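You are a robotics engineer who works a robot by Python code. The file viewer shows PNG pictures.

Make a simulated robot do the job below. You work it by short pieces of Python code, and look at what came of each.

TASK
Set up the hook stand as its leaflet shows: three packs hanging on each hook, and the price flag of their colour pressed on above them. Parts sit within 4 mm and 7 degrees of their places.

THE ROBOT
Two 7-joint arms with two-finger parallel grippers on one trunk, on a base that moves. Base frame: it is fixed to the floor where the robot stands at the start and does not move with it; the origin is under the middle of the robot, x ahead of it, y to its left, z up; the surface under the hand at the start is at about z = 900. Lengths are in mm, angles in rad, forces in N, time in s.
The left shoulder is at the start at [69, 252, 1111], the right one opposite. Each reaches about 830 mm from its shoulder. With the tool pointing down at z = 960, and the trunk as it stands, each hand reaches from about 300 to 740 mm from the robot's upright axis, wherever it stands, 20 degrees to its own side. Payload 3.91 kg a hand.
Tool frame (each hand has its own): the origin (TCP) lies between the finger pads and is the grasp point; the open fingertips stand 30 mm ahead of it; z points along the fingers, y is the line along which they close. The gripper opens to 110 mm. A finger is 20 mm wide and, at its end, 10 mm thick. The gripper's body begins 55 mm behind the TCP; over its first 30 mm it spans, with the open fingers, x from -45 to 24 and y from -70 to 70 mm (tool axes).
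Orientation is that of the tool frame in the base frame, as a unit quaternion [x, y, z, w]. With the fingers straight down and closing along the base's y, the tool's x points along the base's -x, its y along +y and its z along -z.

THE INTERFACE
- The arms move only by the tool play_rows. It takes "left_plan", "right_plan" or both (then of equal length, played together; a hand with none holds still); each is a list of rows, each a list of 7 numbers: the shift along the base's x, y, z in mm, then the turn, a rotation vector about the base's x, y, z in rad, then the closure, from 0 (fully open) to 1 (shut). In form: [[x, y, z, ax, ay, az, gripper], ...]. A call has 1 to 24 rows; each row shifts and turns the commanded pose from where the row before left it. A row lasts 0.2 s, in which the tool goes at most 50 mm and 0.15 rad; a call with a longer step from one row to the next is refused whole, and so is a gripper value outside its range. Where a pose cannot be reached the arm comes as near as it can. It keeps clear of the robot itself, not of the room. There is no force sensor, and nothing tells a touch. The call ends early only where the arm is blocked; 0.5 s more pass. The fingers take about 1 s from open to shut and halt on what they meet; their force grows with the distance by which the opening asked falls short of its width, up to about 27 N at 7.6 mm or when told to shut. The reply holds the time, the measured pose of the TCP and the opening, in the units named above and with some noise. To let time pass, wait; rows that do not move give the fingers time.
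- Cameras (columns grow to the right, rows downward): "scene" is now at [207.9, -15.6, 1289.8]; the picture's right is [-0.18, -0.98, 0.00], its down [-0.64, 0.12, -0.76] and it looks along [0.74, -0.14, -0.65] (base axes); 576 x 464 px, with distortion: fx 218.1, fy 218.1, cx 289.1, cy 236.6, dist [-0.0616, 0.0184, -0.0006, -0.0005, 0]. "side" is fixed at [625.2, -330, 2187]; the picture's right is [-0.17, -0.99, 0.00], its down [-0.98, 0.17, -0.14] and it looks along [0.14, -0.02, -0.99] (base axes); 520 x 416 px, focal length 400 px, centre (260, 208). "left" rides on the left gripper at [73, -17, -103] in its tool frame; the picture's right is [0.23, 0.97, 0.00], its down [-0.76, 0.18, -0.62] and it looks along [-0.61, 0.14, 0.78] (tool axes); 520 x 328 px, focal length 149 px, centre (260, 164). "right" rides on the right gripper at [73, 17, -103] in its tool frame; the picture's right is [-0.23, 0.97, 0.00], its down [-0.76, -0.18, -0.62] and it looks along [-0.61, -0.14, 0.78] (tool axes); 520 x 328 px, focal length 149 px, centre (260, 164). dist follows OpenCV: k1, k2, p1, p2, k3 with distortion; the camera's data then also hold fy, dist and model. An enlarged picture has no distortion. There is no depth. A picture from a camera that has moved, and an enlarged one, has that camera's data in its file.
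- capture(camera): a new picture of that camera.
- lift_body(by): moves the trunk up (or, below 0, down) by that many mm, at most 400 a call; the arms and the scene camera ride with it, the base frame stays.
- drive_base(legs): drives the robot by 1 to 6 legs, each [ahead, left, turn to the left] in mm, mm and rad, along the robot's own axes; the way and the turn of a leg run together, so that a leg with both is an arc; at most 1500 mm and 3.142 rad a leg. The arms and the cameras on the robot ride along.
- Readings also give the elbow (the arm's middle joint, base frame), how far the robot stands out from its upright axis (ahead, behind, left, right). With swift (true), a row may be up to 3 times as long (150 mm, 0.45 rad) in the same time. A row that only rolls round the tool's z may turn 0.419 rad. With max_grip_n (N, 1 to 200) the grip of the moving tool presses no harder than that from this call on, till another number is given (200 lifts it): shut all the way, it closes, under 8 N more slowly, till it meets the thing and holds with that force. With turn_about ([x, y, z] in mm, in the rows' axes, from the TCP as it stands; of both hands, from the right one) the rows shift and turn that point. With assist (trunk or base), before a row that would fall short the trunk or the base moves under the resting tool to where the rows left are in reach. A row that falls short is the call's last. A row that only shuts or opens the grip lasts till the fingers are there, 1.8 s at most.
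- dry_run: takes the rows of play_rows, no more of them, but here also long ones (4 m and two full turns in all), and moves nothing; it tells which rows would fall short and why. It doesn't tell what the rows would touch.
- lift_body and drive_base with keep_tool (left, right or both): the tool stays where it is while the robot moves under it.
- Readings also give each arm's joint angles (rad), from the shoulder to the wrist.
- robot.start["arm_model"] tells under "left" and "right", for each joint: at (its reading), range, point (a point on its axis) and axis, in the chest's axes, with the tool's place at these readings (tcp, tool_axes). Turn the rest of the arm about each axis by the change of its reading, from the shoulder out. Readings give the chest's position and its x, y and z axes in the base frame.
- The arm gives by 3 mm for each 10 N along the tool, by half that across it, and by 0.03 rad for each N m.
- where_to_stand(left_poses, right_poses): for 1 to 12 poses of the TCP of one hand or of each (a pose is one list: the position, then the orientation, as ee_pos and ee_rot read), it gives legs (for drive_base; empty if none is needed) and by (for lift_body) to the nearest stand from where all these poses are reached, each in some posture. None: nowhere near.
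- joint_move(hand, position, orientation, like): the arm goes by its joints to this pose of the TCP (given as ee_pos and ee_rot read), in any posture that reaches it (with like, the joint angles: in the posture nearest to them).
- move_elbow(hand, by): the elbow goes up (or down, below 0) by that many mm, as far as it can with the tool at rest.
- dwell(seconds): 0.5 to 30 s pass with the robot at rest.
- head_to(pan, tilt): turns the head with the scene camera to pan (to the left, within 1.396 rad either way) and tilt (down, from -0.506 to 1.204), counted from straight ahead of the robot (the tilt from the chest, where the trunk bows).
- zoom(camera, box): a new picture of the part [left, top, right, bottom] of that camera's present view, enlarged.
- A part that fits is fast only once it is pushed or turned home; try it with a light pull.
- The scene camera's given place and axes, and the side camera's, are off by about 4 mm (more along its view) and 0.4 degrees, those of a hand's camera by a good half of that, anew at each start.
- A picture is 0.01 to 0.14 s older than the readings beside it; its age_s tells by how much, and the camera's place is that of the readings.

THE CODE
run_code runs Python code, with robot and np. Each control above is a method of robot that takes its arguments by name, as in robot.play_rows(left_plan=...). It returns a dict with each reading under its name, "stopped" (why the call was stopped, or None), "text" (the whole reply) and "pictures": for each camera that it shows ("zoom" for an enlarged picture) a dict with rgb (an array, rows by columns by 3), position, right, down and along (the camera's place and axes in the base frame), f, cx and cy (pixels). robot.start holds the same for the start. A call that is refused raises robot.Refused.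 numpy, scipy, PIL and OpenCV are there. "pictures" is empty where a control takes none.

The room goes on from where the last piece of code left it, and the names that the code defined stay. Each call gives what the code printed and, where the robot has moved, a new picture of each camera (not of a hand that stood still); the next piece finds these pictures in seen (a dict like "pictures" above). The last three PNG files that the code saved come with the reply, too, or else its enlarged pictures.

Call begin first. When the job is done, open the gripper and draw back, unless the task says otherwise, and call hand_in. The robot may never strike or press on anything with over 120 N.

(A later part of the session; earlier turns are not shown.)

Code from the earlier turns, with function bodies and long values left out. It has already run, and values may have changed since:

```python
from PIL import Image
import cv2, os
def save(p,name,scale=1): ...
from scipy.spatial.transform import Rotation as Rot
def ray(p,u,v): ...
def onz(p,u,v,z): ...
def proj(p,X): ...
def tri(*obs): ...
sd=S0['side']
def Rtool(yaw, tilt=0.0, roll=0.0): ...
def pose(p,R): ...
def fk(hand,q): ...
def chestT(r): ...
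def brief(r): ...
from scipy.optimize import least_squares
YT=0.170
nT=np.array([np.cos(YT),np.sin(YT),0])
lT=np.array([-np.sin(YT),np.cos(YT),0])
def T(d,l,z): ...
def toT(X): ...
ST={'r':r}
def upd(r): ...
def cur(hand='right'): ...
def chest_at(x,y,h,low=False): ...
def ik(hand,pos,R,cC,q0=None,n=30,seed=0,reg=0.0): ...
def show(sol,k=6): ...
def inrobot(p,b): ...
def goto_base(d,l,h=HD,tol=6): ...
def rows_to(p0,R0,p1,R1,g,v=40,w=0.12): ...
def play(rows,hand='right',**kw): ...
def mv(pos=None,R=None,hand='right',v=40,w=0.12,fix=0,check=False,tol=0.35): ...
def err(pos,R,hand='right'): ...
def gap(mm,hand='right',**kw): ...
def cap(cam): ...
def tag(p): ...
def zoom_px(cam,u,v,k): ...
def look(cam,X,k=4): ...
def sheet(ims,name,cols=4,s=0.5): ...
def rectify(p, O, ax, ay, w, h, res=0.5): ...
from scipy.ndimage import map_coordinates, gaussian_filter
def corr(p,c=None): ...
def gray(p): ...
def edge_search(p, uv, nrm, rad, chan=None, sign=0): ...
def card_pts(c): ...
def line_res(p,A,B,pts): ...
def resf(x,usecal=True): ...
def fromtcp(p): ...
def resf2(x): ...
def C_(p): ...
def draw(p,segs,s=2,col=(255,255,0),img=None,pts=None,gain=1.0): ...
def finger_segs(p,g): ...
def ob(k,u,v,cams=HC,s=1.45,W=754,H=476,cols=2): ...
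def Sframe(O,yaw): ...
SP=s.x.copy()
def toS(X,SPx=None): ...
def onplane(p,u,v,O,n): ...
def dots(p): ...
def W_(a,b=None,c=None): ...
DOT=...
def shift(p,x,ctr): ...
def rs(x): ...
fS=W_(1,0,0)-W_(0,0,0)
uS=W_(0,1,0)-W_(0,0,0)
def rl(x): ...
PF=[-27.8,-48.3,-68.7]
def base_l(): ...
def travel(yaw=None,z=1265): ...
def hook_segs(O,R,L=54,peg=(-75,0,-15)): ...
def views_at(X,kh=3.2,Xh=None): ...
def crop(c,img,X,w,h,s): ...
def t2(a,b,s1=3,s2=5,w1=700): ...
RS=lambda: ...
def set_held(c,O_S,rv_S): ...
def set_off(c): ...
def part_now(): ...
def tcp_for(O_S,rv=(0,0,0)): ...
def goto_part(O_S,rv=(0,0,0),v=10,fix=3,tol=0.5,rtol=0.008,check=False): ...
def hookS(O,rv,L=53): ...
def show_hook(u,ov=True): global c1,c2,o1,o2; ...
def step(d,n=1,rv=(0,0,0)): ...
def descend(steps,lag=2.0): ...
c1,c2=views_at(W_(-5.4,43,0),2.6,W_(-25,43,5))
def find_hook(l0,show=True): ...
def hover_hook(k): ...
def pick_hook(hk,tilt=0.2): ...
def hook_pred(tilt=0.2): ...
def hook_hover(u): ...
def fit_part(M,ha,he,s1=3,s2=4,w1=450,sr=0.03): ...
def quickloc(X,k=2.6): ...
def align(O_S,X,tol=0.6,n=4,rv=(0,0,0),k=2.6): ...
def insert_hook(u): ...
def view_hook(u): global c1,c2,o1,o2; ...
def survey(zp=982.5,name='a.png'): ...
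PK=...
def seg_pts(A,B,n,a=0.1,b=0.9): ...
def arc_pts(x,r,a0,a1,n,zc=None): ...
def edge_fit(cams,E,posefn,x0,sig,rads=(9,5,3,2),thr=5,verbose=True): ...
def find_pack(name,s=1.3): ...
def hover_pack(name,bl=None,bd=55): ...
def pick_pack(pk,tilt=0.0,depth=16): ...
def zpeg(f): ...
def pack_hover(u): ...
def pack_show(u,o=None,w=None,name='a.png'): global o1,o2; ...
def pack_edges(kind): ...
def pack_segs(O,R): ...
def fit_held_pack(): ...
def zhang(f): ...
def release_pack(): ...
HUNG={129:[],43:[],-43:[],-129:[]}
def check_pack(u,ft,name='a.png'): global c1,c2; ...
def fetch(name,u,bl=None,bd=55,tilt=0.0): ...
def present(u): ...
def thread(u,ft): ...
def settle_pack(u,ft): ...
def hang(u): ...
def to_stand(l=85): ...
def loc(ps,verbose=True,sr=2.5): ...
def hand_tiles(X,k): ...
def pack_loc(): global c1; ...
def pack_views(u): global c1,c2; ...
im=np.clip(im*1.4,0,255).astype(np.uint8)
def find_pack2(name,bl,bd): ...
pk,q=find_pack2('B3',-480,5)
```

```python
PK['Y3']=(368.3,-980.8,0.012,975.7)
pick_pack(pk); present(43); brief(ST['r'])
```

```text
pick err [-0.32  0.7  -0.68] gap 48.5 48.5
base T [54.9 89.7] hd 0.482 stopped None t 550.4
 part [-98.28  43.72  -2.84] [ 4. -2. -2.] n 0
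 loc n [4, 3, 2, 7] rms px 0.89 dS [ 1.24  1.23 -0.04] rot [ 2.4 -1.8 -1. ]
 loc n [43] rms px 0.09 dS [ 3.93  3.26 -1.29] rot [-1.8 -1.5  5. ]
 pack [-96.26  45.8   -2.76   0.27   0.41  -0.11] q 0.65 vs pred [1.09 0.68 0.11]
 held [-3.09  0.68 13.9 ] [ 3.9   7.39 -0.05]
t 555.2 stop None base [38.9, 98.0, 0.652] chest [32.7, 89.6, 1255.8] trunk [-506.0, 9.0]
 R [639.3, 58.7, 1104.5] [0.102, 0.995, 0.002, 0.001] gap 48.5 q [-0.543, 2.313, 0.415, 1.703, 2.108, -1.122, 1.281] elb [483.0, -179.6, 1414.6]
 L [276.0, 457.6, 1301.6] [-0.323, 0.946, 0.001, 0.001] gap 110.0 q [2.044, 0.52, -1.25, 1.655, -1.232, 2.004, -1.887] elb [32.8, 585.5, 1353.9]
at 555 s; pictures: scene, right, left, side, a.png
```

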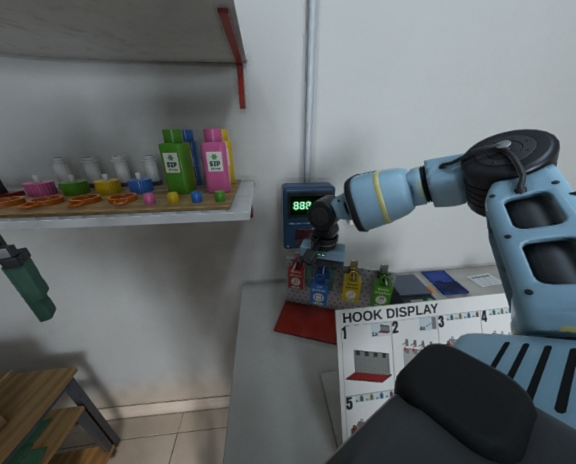

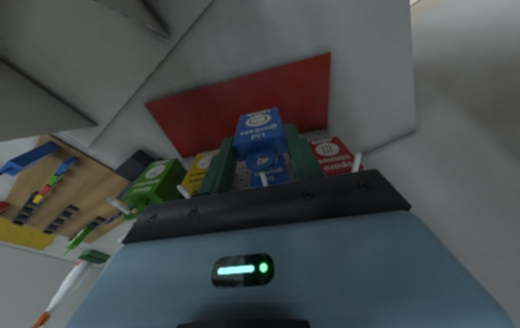

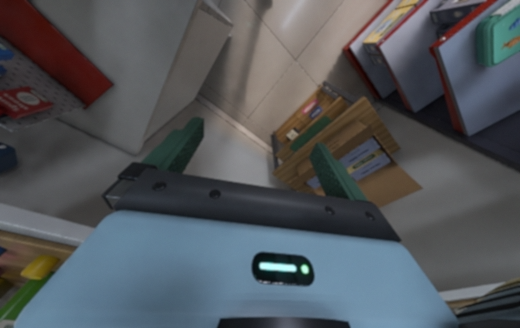

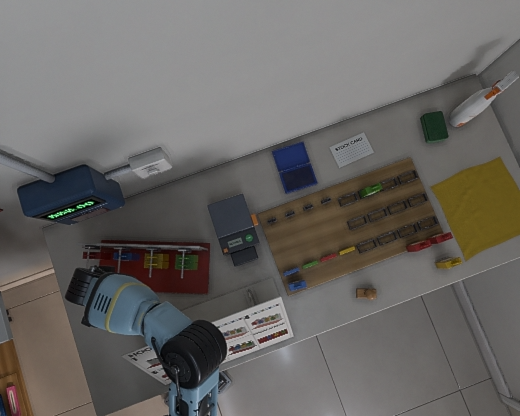

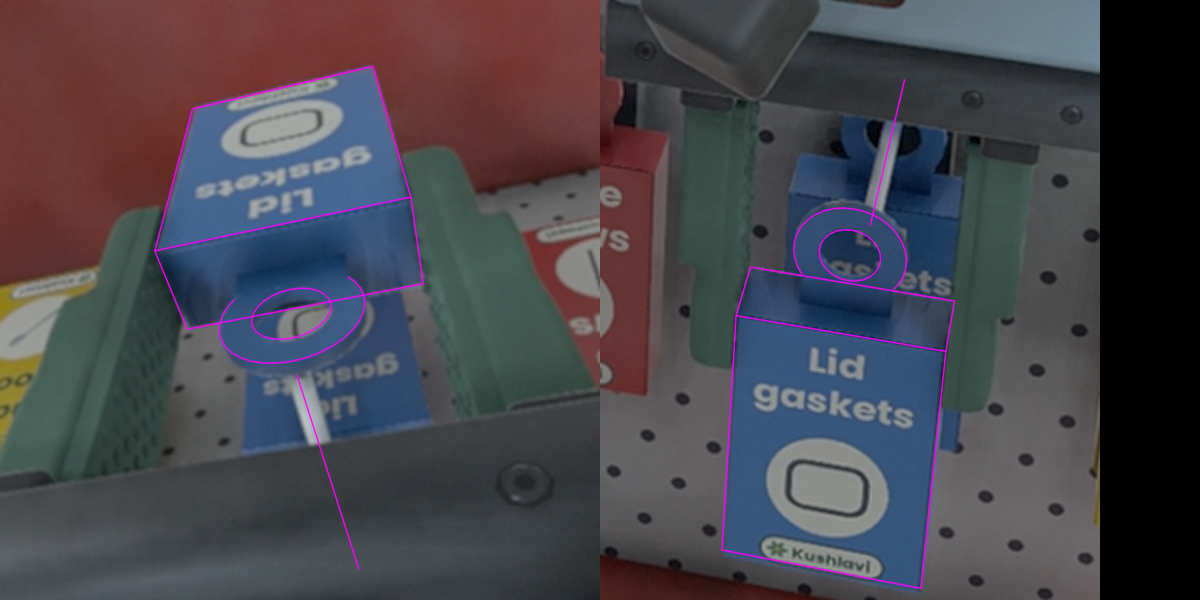

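```python
def _loc(ps,verbose=True,sr=2.5):
    cs=[C_(p) for p in ps]; hand='tcp' in cs[0]; ctr=cs[0]['tcp'][0] if hand else cs[0]['position']
    Ds=[p['_dots'] if '_dots' in p else p.setdefault('_dots',dots(p)) for p in ps]; DW=W_(DOT); fS=W_(1,0,0)-W_(0,0,0)
    pri=np.r_[RS().apply([-0.3,0.9,0]),RS().apply([2,-2.3,0])] if hand else np.r_[RS().apply([3.3,3,-1.5]),RS().apply([-1.7,-2.4,5.1])]
    sg=np.r_[[1.4]*3,[1.6]*3] if hand else np.r_[[2]*3,[3]*3]
    q=np.array([toS(onplane(shift(c,pri,ctr),u,v,SP[:3],fS))[1:] for c,D_ in zip(cs,Ds) for u,v,a in D_])
    q=q[(np.abs(q[:,0])<170)&(q[:,1]<0)&(q[:,1]>-175)]
    best=(-1,0,0)
    for du in np.arange(-5,5.1,1):
        for dz in np.arange(-7,7.1,1):
            dd=np.linalg.norm(q[:,None]+[du,dz]-DOT[None,:,1:],axis=2).min(1); sc_=np.exp(-dd**2/4).sum()-0.01*(du*du+dz*dz)
            if sc_>best[0]: best=(sc_,du,dz)
    x=pri+np.r_[RS().apply([0,best[1],best[2]]),0,0,0]
    for thr in (3.5,2,1.0):
        M=[]
        for c,D_ in zip(cs,Ds):
            c2=shift(c,x,ctr); m=[]
            for u,v,a in D_:
                s_=toS(onplane(c2,u,v,SP[:3],fS)); dd=np.linalg.norm(DOT-s_,axis=1); i=dd.argmin()
                if dd[i]<thr: m.append((i,u,v))
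            M.append(np.array(m).reshape(-1,3))
        assert sum(len(m) for m in M)>=4
        def rf(x):
            o=[(proj(shift(c,x,ctr),DW[m[:,0].astype(int)])-m[:,1:]).ravel()/0.2 for c,m in zip(cs,M) if len(m)]
            return np.r_[np.concatenate(o),(x-pri)/sg]
        s=least_squares(rf,x,loss='soft_l1' if thr>3 else 'cauchy',f_scale=1.5); x=s.x
    if verbose: print(' loc n',[len(m) for m in M],'med px %.2f'%(0.2*np.median(np.abs(s.fun[:-6]))),'dS',RS().inv().apply(x[:3]))
    return [shift(c,x,ctr) for c in cs]
pack_views(43); print(part_now())
hang(43)
pk,q=find_pack2('R2',-530,45); brief(ST['r'])
```

```text
loc n [4, 2, 2, 6] med px 0.05 dS [1.01 1.21 0.04]
 loc n [41] med px 0.03 dS [ 3.9   3.16 -1.58]
(array([-96.47,  45.79,  -2.68]), array([ 0.,  0., -0.]))
 part [-90.2   42.93  -5.51] [ 4. 13. -3.] n 0
 vis [-90.62  43.02  -6.1 ] [ 0. 11. -1.]
 vis [-51.35  43.14  -7.88] [-0. 11. -1.]
 vis [-47.79  42.87 -11.4 ] [ 0. 11. -1.]
 vis [-49.88  41.08 -10.61] [11.  1.  2.]
 vis [-45.08  45.28 -12.87] [-1. 12. -1.]
 loc jump 5.282873416596165
 vis [-47.82  43.01 -13.06] [-1. 16.  2.]
 hangs at [-47.15  43.4  -13.44] deg [-0.   1.4 -0.3] q 0.65
base T [  44.4 -532.2] hd 0.504 stopped None t 574.6
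  R2 two views [ 447.59 -908.6     1.5   984.85] q 0.54
 last view [ 448.1  -908.61    1.7   984.01] q 0.73
t 582.1 stop None base [133.8, -517.3, 0.674] chest [127.5, -521.6, 1254.8] trunk [-505.0, 9.0]
 R [589.5, -820.9, 1056.6] [-0.091, 0.996, -0.001, 0.001] gap 57.7 q [1.23, 2.178, -1.318, 2.321, 1.663, -1.258, 0.663] elb [371.2, -1021.4, 1337.8]
 L [366.8, -150.9, 1303.5] [-0.332, 0.943, 0.0, 0.0] gap 110.0 q [2.046, 0.52, -1.25, 1.656, -1.232, 2.005, -1.887] elb [119.8, -23.7, 1355.1]
at 582 s; pictures: scene, right, left, side, c.png, b.png
```

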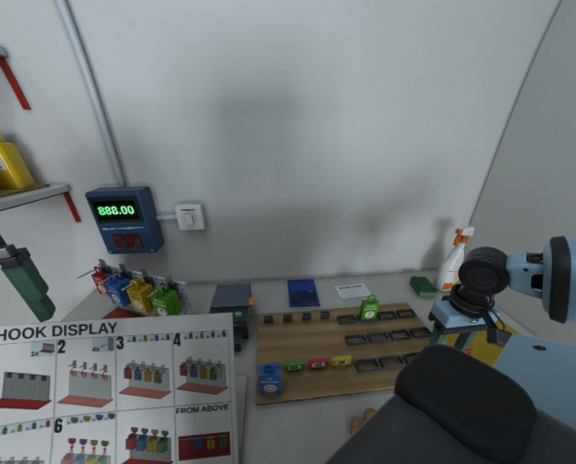

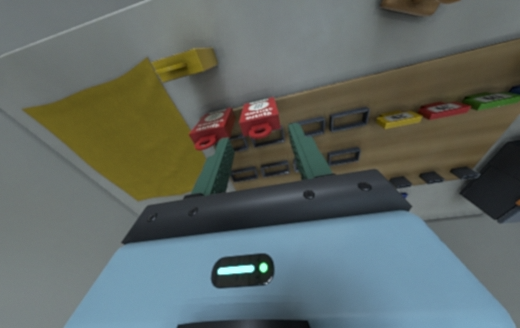

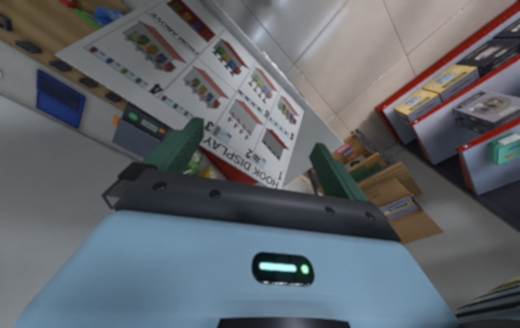

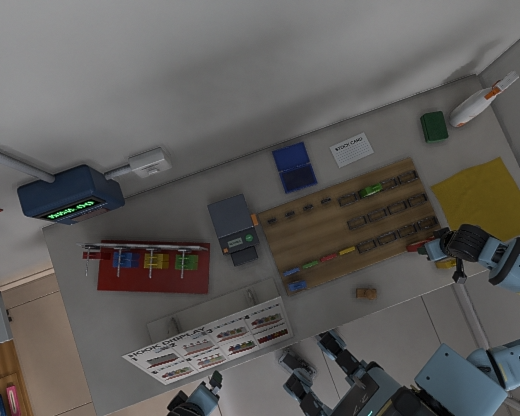

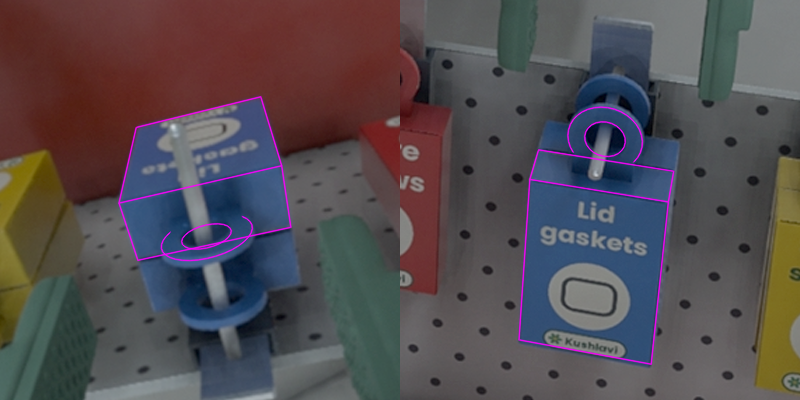

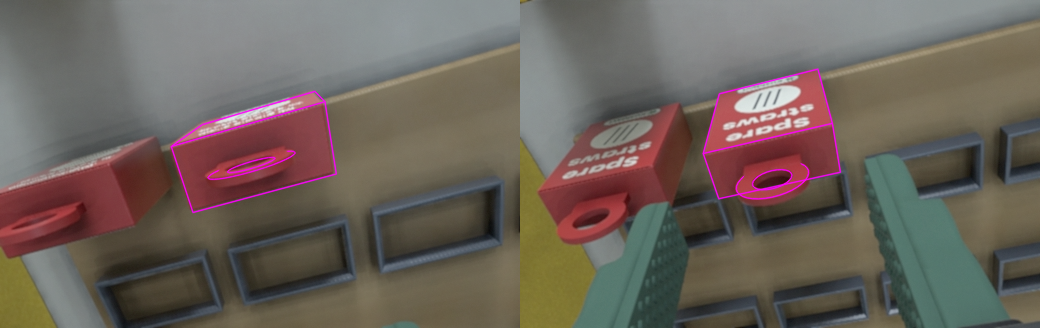

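```python
def loc(ps,verbose=True,sr=None):
    cs=[C_(p) for p in ps]; hand='tcp' in cs[0]; ctr=cs[0]['tcp'][0] if hand else cs[0]['position']
    Ds=[p['_dots'] if '_dots' in p else p.setdefault('_dots',dots(p)) for p in ps]; DW=W_(DOT); fS=W_(1,0,0)-W_(0,0,0)
    pri=np.r_[RS().apply([-0.3,0.9,0]),RS().apply([2,-2.3,0])] if hand else np.r_[RS().apply([3.3,3,-1.5]),RS().apply([-1.7,-2.4,5.1])]
    sg=np.r_[[1.1]*3,[1.4]*3] if hand else np.r_[[2]*3,[3]*3]
    try:
        q=np.array([toS(onplane(shift(c,pri,ctr),u,v,SP[:3],fS))[1:] for c,D_ in zip(cs,Ds) for u,v,a in D_])
        q=q[(np.abs(q[:,0])<170)&(q[:,1]<0)&(q[:,1]>-175)]
        best=(-1,0,0)
        for du in np.arange(-4,4.1,1):
            for dz in np.arange(-6,6.1,1):
                dd=np.linalg.norm(q[:,None]+[du,dz]-DOT[None,:,1:],axis=2).min(1); sc_=np.exp(-dd**2/3).sum()-0.02*(du*du+dz*dz)
                if sc_>best[0]: best=(sc_,du,dz)
        x=pri+np.r_[RS().apply([0,best[1],best[2]]),0,0,0]
        for thr,cc in ((3,3),(1.6,1.5),(0.7,1.0)):
            M=[]
            for c,D_ in zip(cs,Ds):
                c2=shift(c,x,ctr); m=[]
                for u,v,a in D_:
                    s_=toS(onplane(c2,u,v,SP[:3],fS)); dd=np.linalg.norm(DOT-s_,axis=1); i=dd.argmin()
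                    if dd[i]<thr: m.append((i,u,v))
                M.append(np.array(m).reshape(-1,3))
            def rf(x):
                o=np.concatenate([(proj(shift(c,x,ctr),DW[m[:,0].astype(int)])-m[:,1:]).ravel()/0.2 for c,m in zip(cs,M) if len(m)])
                return np.r_[np.sign(o)*cc*np.sqrt(np.log1p((o/cc)**2)),(x-pri)/sg]
            s=least_squares(rf,x); x=s.x
        n=len(set(np.concatenate([m[:,0] for m in M]))); chi=np.abs((x-pri)/sg).max(); med=0.2*np.median(np.abs(s.fun[:-6]))
        if verbose: print(' loc n',n,'med px %.2f'%med,'dS',RS().inv().apply(x[:3]))
        if n<5 or med>0.15 or (chi>3.2 and n<20): print(' loc rejected',n,round(med,2),round(chi,1)); x=pri
    except Exception as e:
        print(' loc failed',type(e).__name__); x=pri
    return [shift(c,x,ctr) for c in cs]
def settle_pack(u,ft):
    tg=np.array([ft,u,zhang(ft)-0.2]); o,w=part_now()
    for i in range(3):
        e=tg-o
        if abs(e[0])<0.8 and abs(e[1])<1.0 and abs(e[2])<1.1: break
        step(e*(0.9 if i==0 else 0.7),max(1,int(np.linalg.norm(e)/3))); o,w=pack_loc()
    return o
PK['R3']=(449,-978.6,0.015,984.3)
pick_pack(pk,0.1); present(129)
```

```text
pick err [1.16 0.88 0.4 ] gap 48.2 48.2
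base T [ 56.9 105.1] hd 0.511 stopped None t 596.3
 part [-96.12 127.63  -3.33] [ 2. -0. -2.] n 0
 loc n 10 med px 0.06 dS [-0.4   1.66 -0.62]
 loc n 37 med px 0.02 dS [ 3.74  3.24 -2.07]
 pack [-96.06 130.11  -5.97   0.38   0.86   0.11] q 0.69 vs pred [ 0.06  0.61 -1.52]
 held [-2.7   0.61 15.76] [ -0.36 110.6    0.19]
at 601 s; pictures: scene, right, left, side, a.png
```

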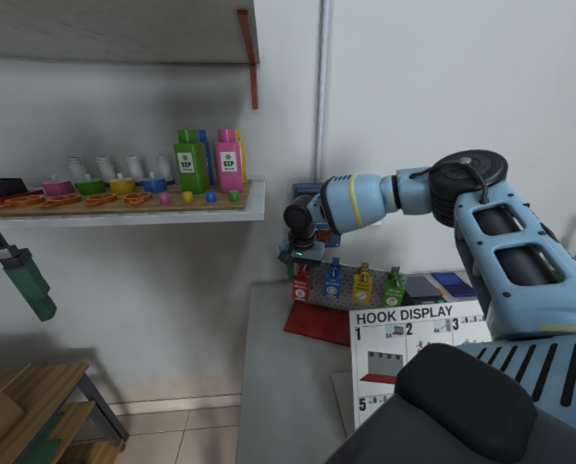

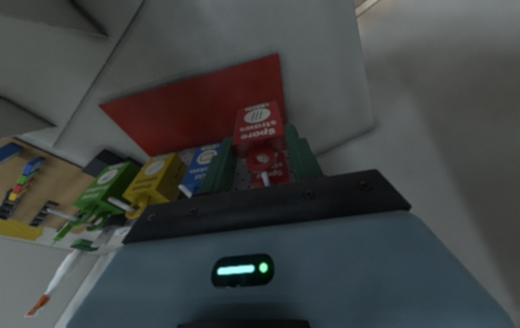

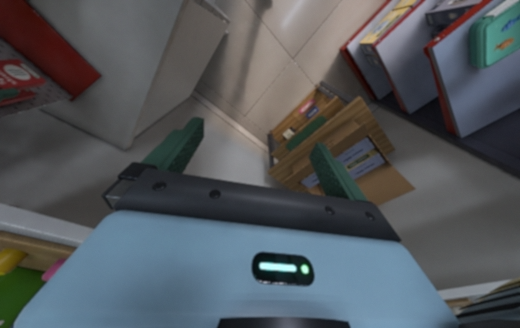

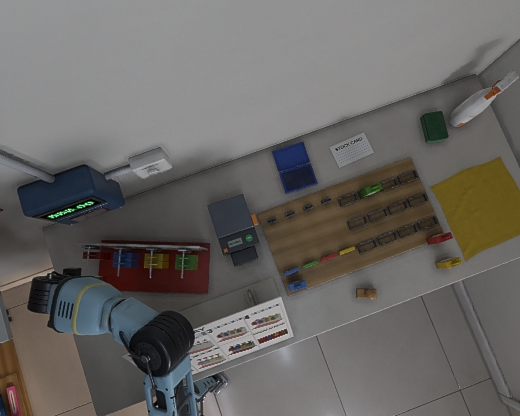

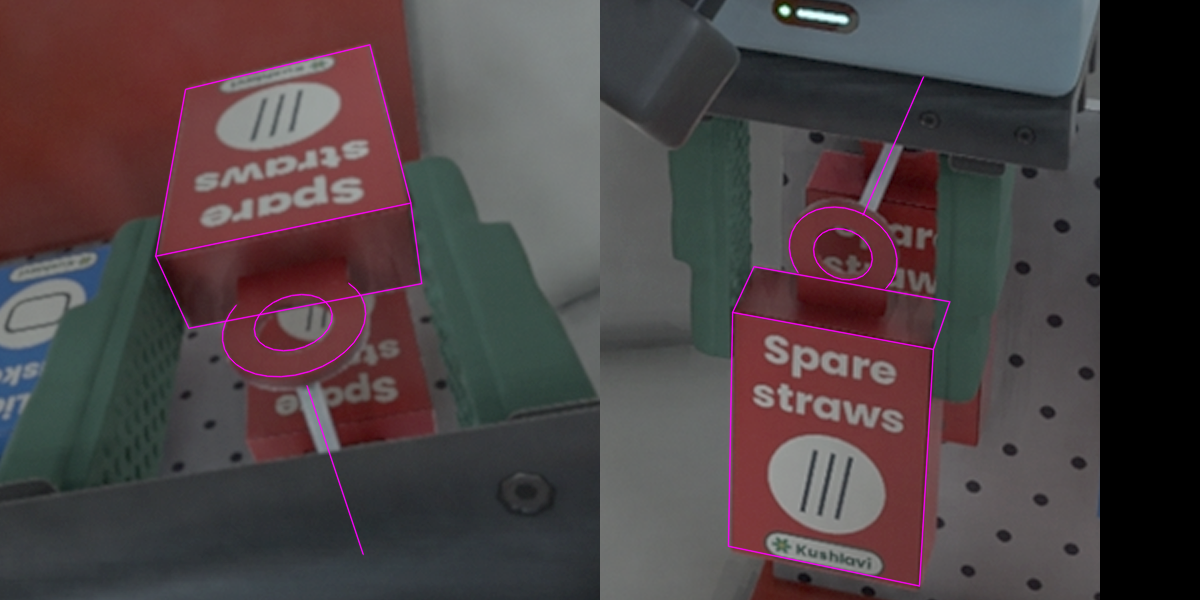

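```python
hang(129); travel(); goto_base(55,-570)
def overhead(name='a.png',zp=-13):
    cs=[]
    for u in (86,-86):
        uv=proj(sd,W_(-40,u,0))[0]; p=zoom_px('side',uv[0],uv[1],6); cs.append(C_(p))
    ims=[]
    for c,u in zip(cs,(86,-86)):
        # panel's top edge as the reference for f
        im=rectify(c,W_(3,u,0),-uS,-fS,150,24,0.1).astype(float).mean(2); prof=np.median(im,axis=1); g=np.gradient(gaussian_filter(prof,2))
        top=np.argmax(g[50:130])+50; f_back=3+12-(top+0.5)*0.1; df=f_back-6
        im=rectify(c,W_(-38+df,u,zp),-uS,-fS,176,100,0.25); im=np.clip(255*(im/255.)**(1/1.6),0,255).astype(np.uint8)
        for f in (-17.6,-38.0,-58.5,-78.9):
            y=int(round((12-f)/0.25)); im[y,::6]=(255,0,255); im[y,1::6]=(255,0,255)
        ims.append(im); print('panel offset',round(df,2))
    sheet(ims,name,2,1)
overhead()
```

```text
part [-93.03 128.98  -5.91] [ 1. 18. -3.] n 0
 vis [-91.12 128.93  -5.87] [ 1. 17.  1.]
 vis [-51.37 128.98  -7.81] [ 1. 16.  0.]
 vis [-48.28 128.78 -11.96] [ 0. 17.  0.]
 hangs at [-47.86 129.04 -14.1 ] deg [-0.1  1.5  0.2] q 0.58
base T [  54.8 -566.3] hd 0.506 stopped None t 617.5
panel offset 0.15
panel offset 0.75
at 617 s; pictures: scene, right, left, side, c.png, a.png
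```

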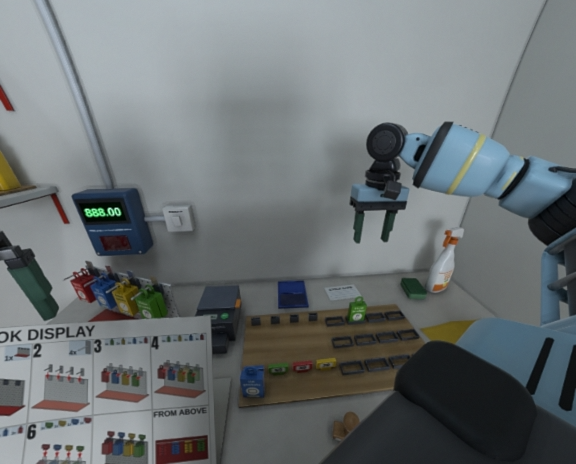

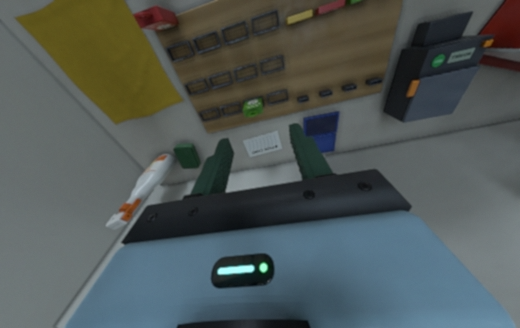

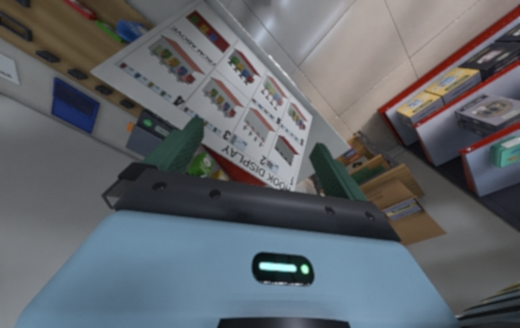

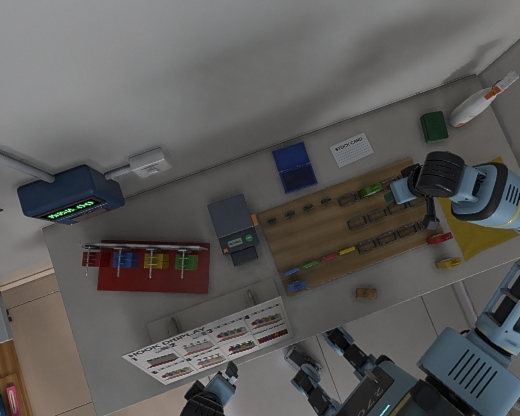

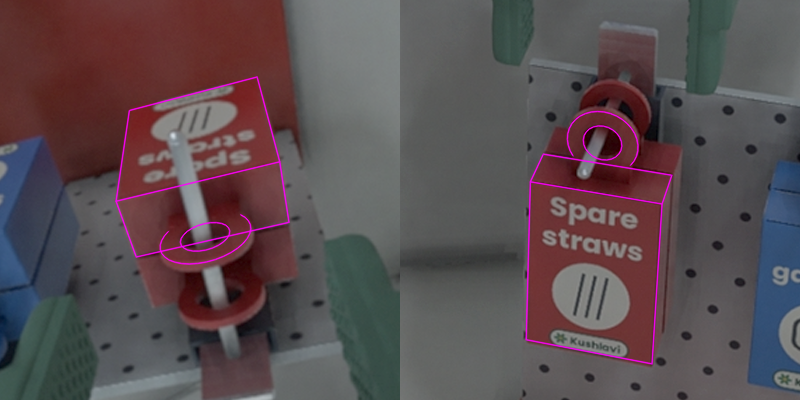

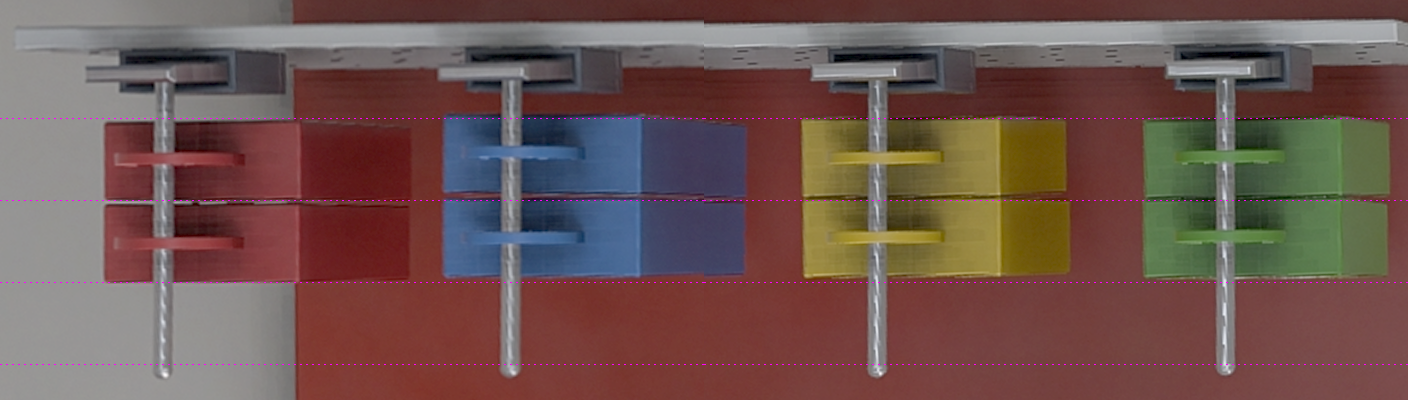

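```python
def hang(u):
    k=len(HUNG[u]); ft=PF[k]+0.5
    if k: ft=min(ft,HUNG[u][-1][0]-20.0)
    thread(u,ft); settle_pack(u,ft); release_pack(); x=check_pack(u,ft,'c.png'); HUNG[u].append(x)
    assert abs(x[0]-PF[k])<2.5 and abs(x[1]-u)<2,'look at it'
fetch('G2',-129)
```

```text
base T [  53.2 -571.1] hd 0.501 stopped None t 619.4
  G2 found [ 660.48 -834.41    1.64  983.73] q 0.73
 pick err [-0.96  0.71  0.7 ] gap 48.7 48.6
base T [59.3 11.9] hd 0.494 stopped None t 636.6
 part [ -97.02 -129.73   -5.64] [-4. -0.  2.] n 0
 loc n 6 med px 0.07 dS [0.24 0.43 0.1 ]
 loc n 28 med px 0.02 dS [ 3.27  2.89 -1.7 ]
 pack [ -93.6  -128.51   -8.83   -0.07    3.77   -0.03] q 0.51 vs pred [ 3.15  0.75 -3.3 ]
 held [-5.14  0.75 17.31] [-0.36 40.04  0.57]
at 641 s; pictures: scene, right, left, side, b.png, a.png
```

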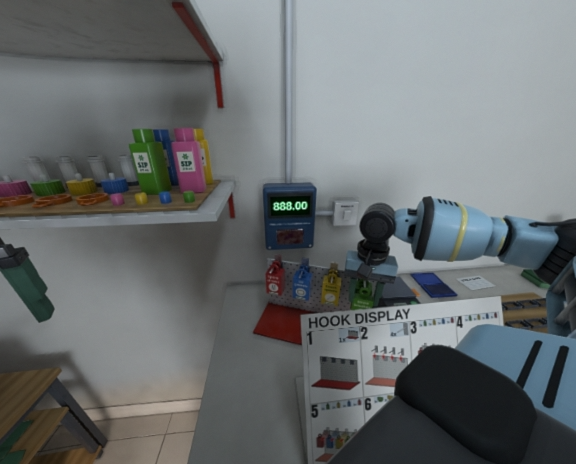

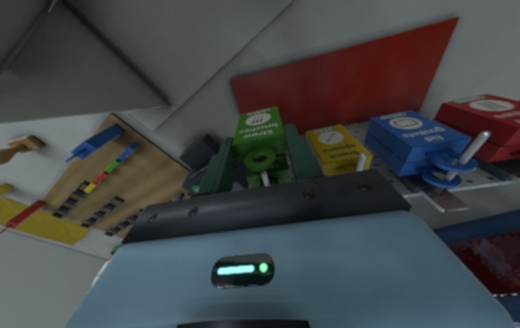

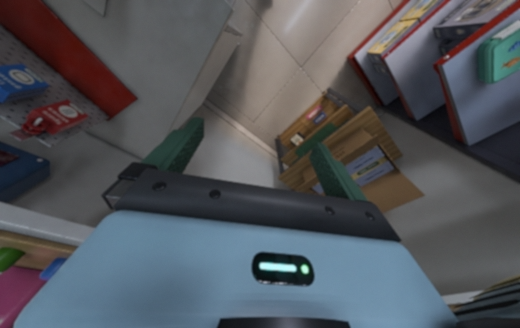

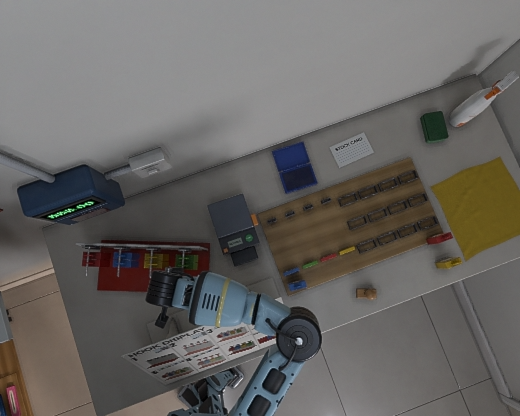

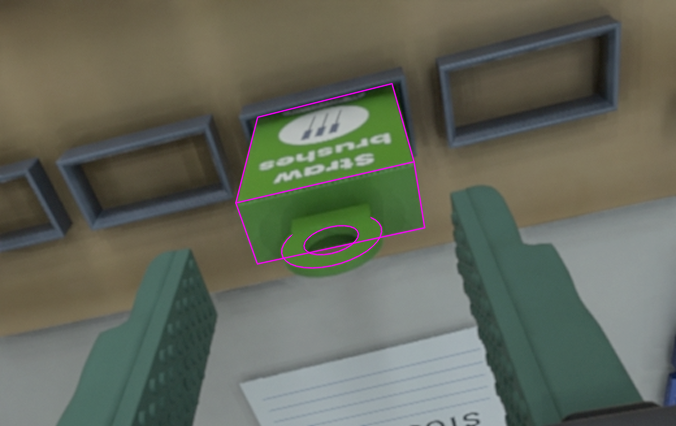

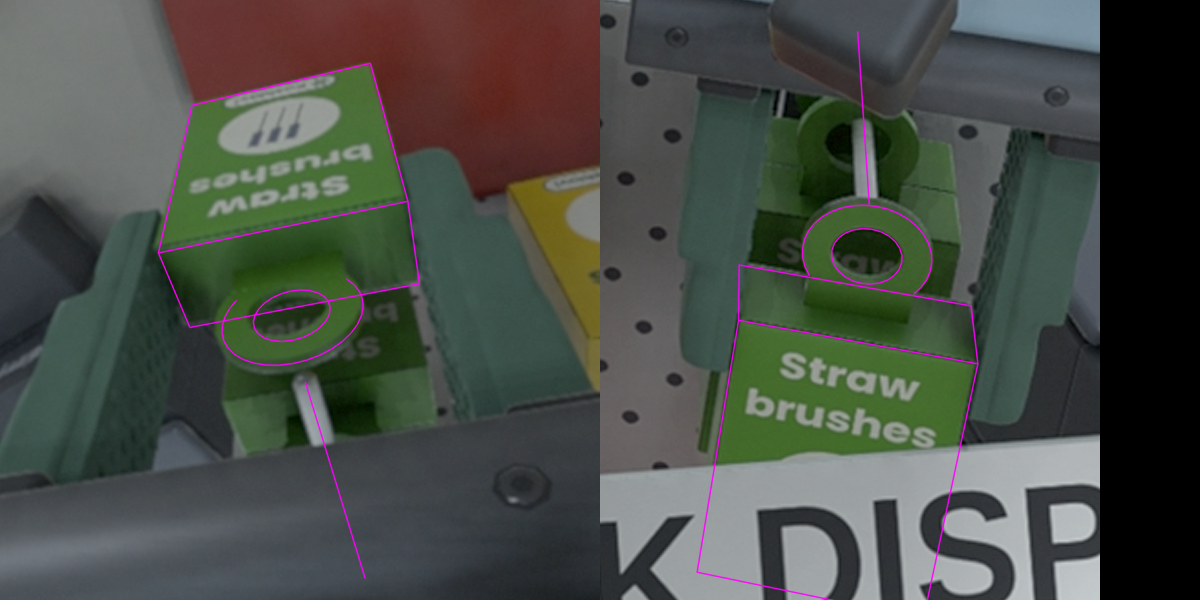

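```python
o,w=part_now()
p1=look('right',W_(o+[3,0,3]),5); c1b=dict(C_(p1)); 
for k in('position','right','down','along','tcp'): c1b[k]=c1[k]
c1=c1b
i1,o1=crop(c1,draw(c1,[],1.5,gain=1.5),W_(o+[0,0,3]),600,490,1.5); i2,o2=crop(c2,draw(c2,[],3.5,gain=1.5),W_(o+[0,0,8]),520,490,3.5)
sheet([i1,i2],'a.png',2,1); print(o1,o2)
```

```text
(65, 0) (772, 592)
at 641 s; pictures: a.png
```

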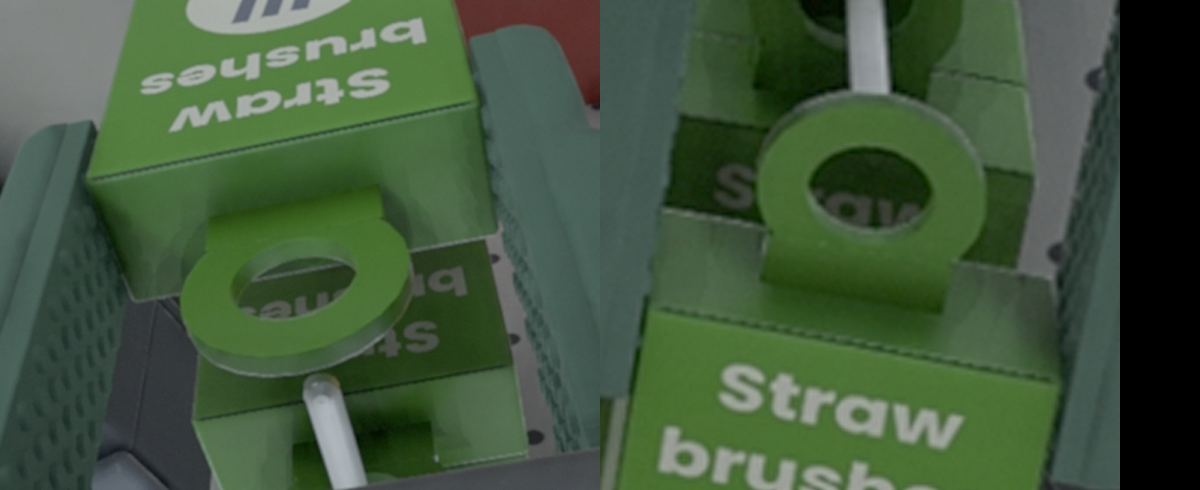

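```python
Q={}
for n,a,b in [('FR',(86,180),(1058,381)),('FL',(479,103),(648,306)),('BR',(134,302),(1050,279)),('baseR',(209,217),(941,311)),('baseL',(379,185),(762,279))]:
    X,e=t2(a,b,1.5,3.5,600); Q[n]=toS(X); print(n,Q[n],e[0])
ctr=((Q['FR']+Q['FL'])/2+[9.5,0,0]+(Q['baseR']+Q['baseL'])/2+[1.3,0,0])/2; print(ctr)
assert np.linalg.norm(ctr-o)<4
set_held(c1,ctr,(w[0],0.025,w[2]))
hang(-129)
fetch('Y3',-43,bl=-545,bd=5)
```

```text
FR [-106.63 -151.92   -5.27] 0.37
FL [-104.88 -104.14   -6.97] 0.22
BR [ -87.17 -152.32   -5.78] 0.37
baseR [ -98.26 -138.77   -4.83] 0.34
baseL [ -97.3  -117.59   -5.78] 0.19
[ -96.37 -128.1    -5.71]
Traceback (most recent call last):
  File "code77", line 6, in <module>
    assert np.linalg.norm(ctr-o)<4
           ^^^^^^^^^^^^^^^^^^^^^^^
AssertionError
at 641 s; pictures: none, as the robot has not moved
```

```python
set_held(c1,ctr,(w[0],0.012,w[2]))
def closeup():
    global c1,o1,o2
    o,w=part_now(); c1b=dict(C_(look('right',W_(o+[3,0,3]),5)))
    for k in('position','right','down','along','tcp'): c1b[k]=c1[k]
    c1=c1b; Rp=RS()*Rot.from_rotvec(w); P_=[W_(o)+Rp.apply(v) for v in PM.values()]
    i1,o1=crop(c1,draw(c1,[],1.5,gain=1.5,pts=P_,col=(255,0,255)),W_(o+[0,0,3]),600,490,1.5); i2,o2=crop(c2,draw(c2,[],3.5,gain=1.5,pts=P_,col=(255,0,255)),W_(o+[0,0,8]),520,490,3.5)
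    sheet([i1,i2],'a.png',2,1)
PM=dict(FR=(-9.5,-24,0),FL=(-9.5,24,0),BR=(9.5,-24,0),BL=(9.5,24,0),baseR=(-1.3,-10.7,0),baseL=(-1.3,10.7,0))
def present(u):
    pack_hover(u); pack_views(u); print('pred',part_now()[0]); closeup()
hang(-129)
fetch('Y3',-43,bl=-545,bd=5)
```

```text
held [-2.38  1.15 14.18] [-0.36 14.32  0.58]
 part [ -89.72 -128.16   -4.31] [-1. 12. -0.] n 0
 loc rejected 4 0.08 1.2
 vis [ -90.48 -127.64   -4.52] [-2. 12.  1.]
 vis [ -72.09 -129.31   -7.67] [-2. 12. -1.]
 vis [ -68.73 -129.21  -10.72] [-2. 12. -1.]
 hangs at [ -68.28 -128.63  -12.91] deg [0.1 1.7 0.1] q 0.58
base T [   6.4 -540.1] hd 0.511 stopped None t 655.2
  Y3 found [ 369.24 -980.6     0.9   975.4 ] q 0.81
 pick err [0.95 0.86 1.9 ] gap 48.4 48.6
base T [59.2 57.1] hd 0.504 stopped None t 675.9
 part [-96.26 -44.06  -4.94] [ 6.  1. -0.] n 0
 loc n 8 med px 0.04 dS [-1.29  0.9  -0.64]
 loc n 36 med px 0.02 dS [ 3.17  2.75 -1.58]
pred [-97.37 -43.3   -5.57]
at 681 s; pictures: scene, right, left, side, c.png, b.png, a.png
```

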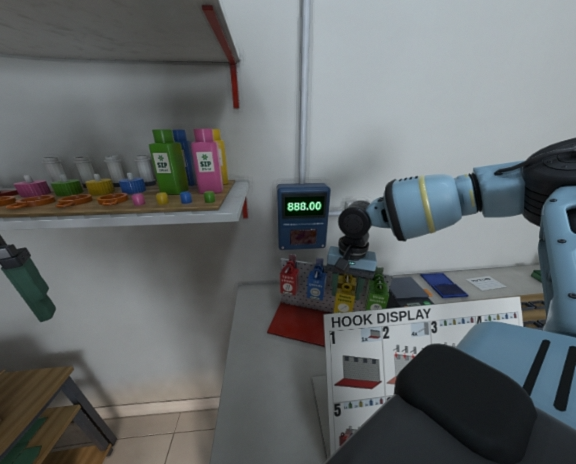

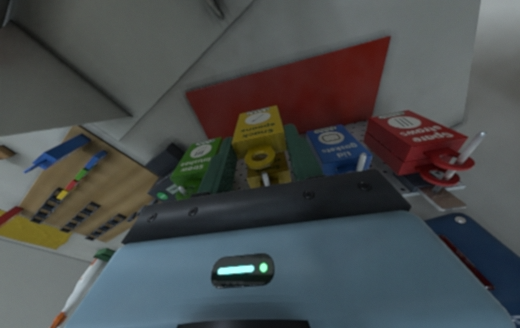

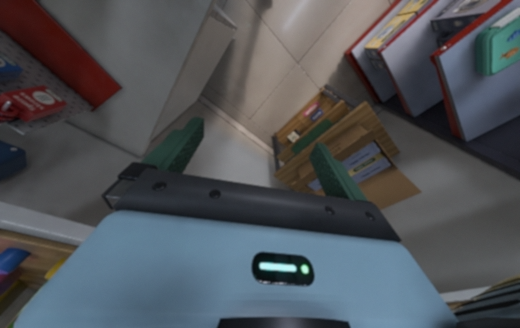

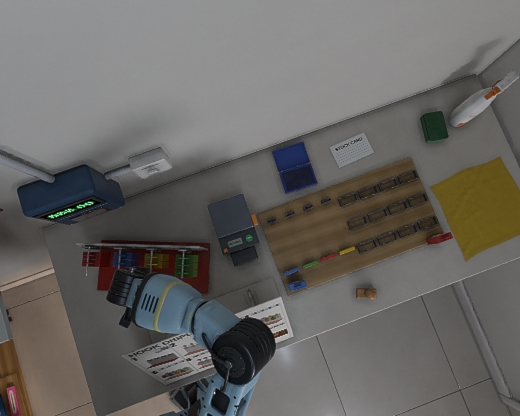

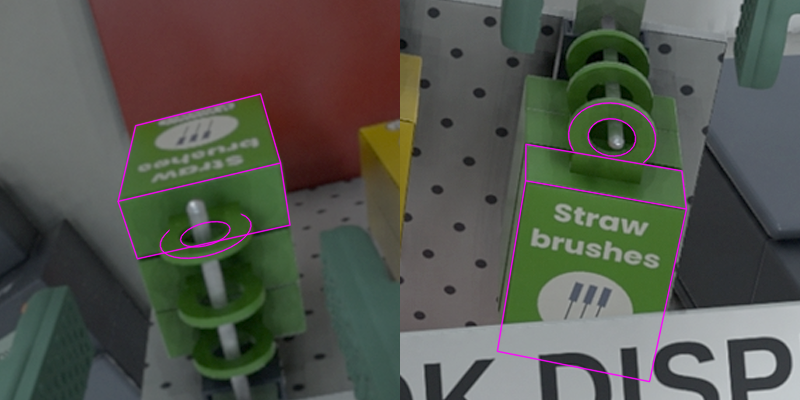

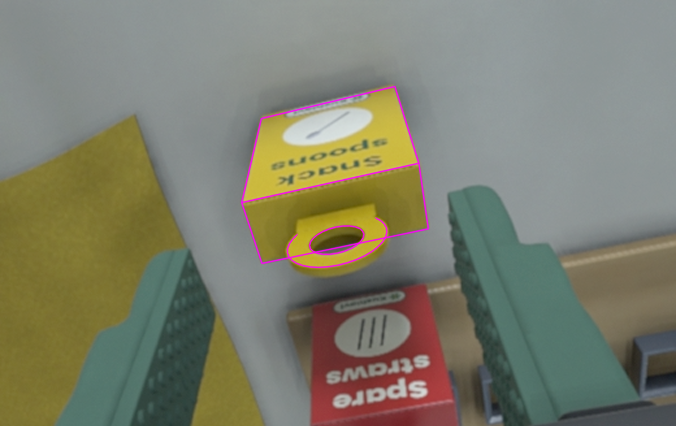

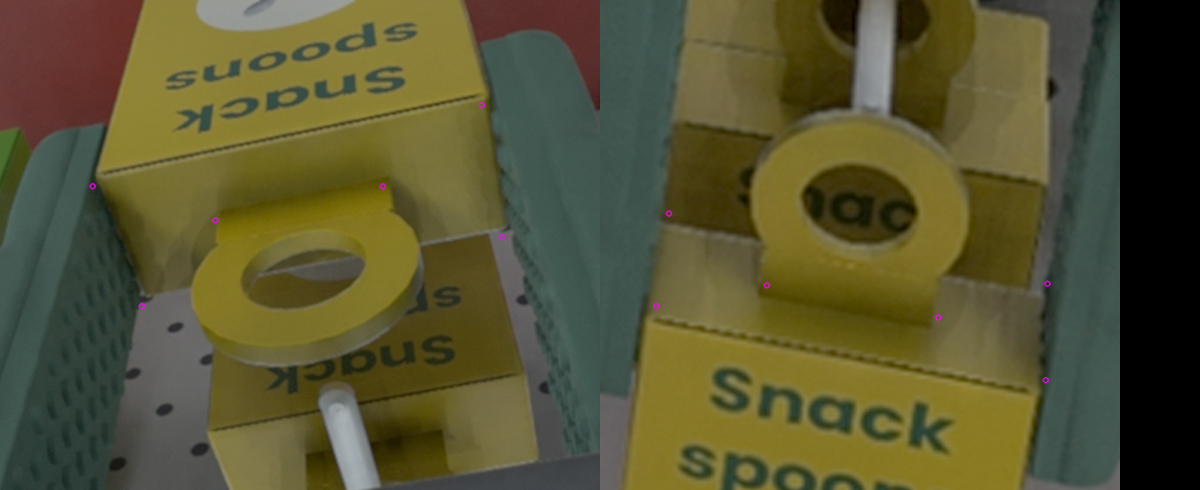

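```python
def fit_pm(ha,he):
    o0,w0=part_now(); R=RS()*Rot.from_rotvec(w0)
    def rf(x):
        out=[(proj(c1,W_(x)+R.apply(PM[k]))[0]*1.5-np.array(o1)-uv) for k,uv in ha.items()]+[(proj(c2,W_(x)+R.apply(PM[k]))[0]*3.5-np.array(o2)+[600,0]-uv) for k,uv in he.items()]
        return np.concatenate(out)
    s=least_squares(rf,o0); print(' fit',s.x,'vs pred',s.x-o0,'res',s.fun.round(0)); assert np.abs(s.fun).max()<12
    set_held(c1,s.x,w0+[0,0.008,0])
fit_pm(dict(FR=(97,176),FL=(484,96),BR=(146,296),baseR=(219,213),baseL=(390,178)),dict(FL=(649,318),FR=(1036,392),baseL=(759,294),baseR=(931,326),BL=(662,223)))
hang(-43)
fetch('R3',129,bl=-590,bd=40,tilt=0.1)
```

```text
fit [-97.69 -42.6   -7.06] vs pred [-0.32  0.7  -1.49] res [ 2.  1.  2. -1.  1.  1.  2. -2. -3. -1.  0. -2.  2. -2.  1.  1.  0.  1.  0.  0.]
 held [-1.68  0.68 15.49] [0.01 8.   0.03]
 part [-90.83 -43.25  -6.28] [-2. 11.  7.] n 0
 vis [-90.06 -42.66  -6.84] [-2. 13.  8.]
 vis [-73.66 -44.84  -5.4 ] [-3. 11.  7.]
 vis [-68.4  -42.33 -10.  ] [-3. 11.  7.]
 vis [-68.16 -43.32 -11.13] [-3. 11.  6.]
 hangs at [-68.6  -42.91 -12.39] deg [-0.1  1.1  0.3] q 0.72
base T [  36.2 -588.6] hd 0.495 stopped None t 697.5
  R3 found [ 449.38 -978.84   -0.03  983.87] q 0.70
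 pick err [-0.96  0.41 -0.39] gap 48.5 48.7
base T [57.1 98. ] hd 0.498 stopped None t 716.4
 part [-96.94 129.59  -4.13] [ 0. -1.  2.] n 0
 loc n 9 med px 0.05 dS [-0.08  1.48 -0.75]
 loc n 37 med px 0.02 dS [ 4.19  3.47 -1.58]
pred [-96.89 131.02  -4.97]
at 722 s; pictures: scene, right, left, side, c.png, b.png, a.png
```

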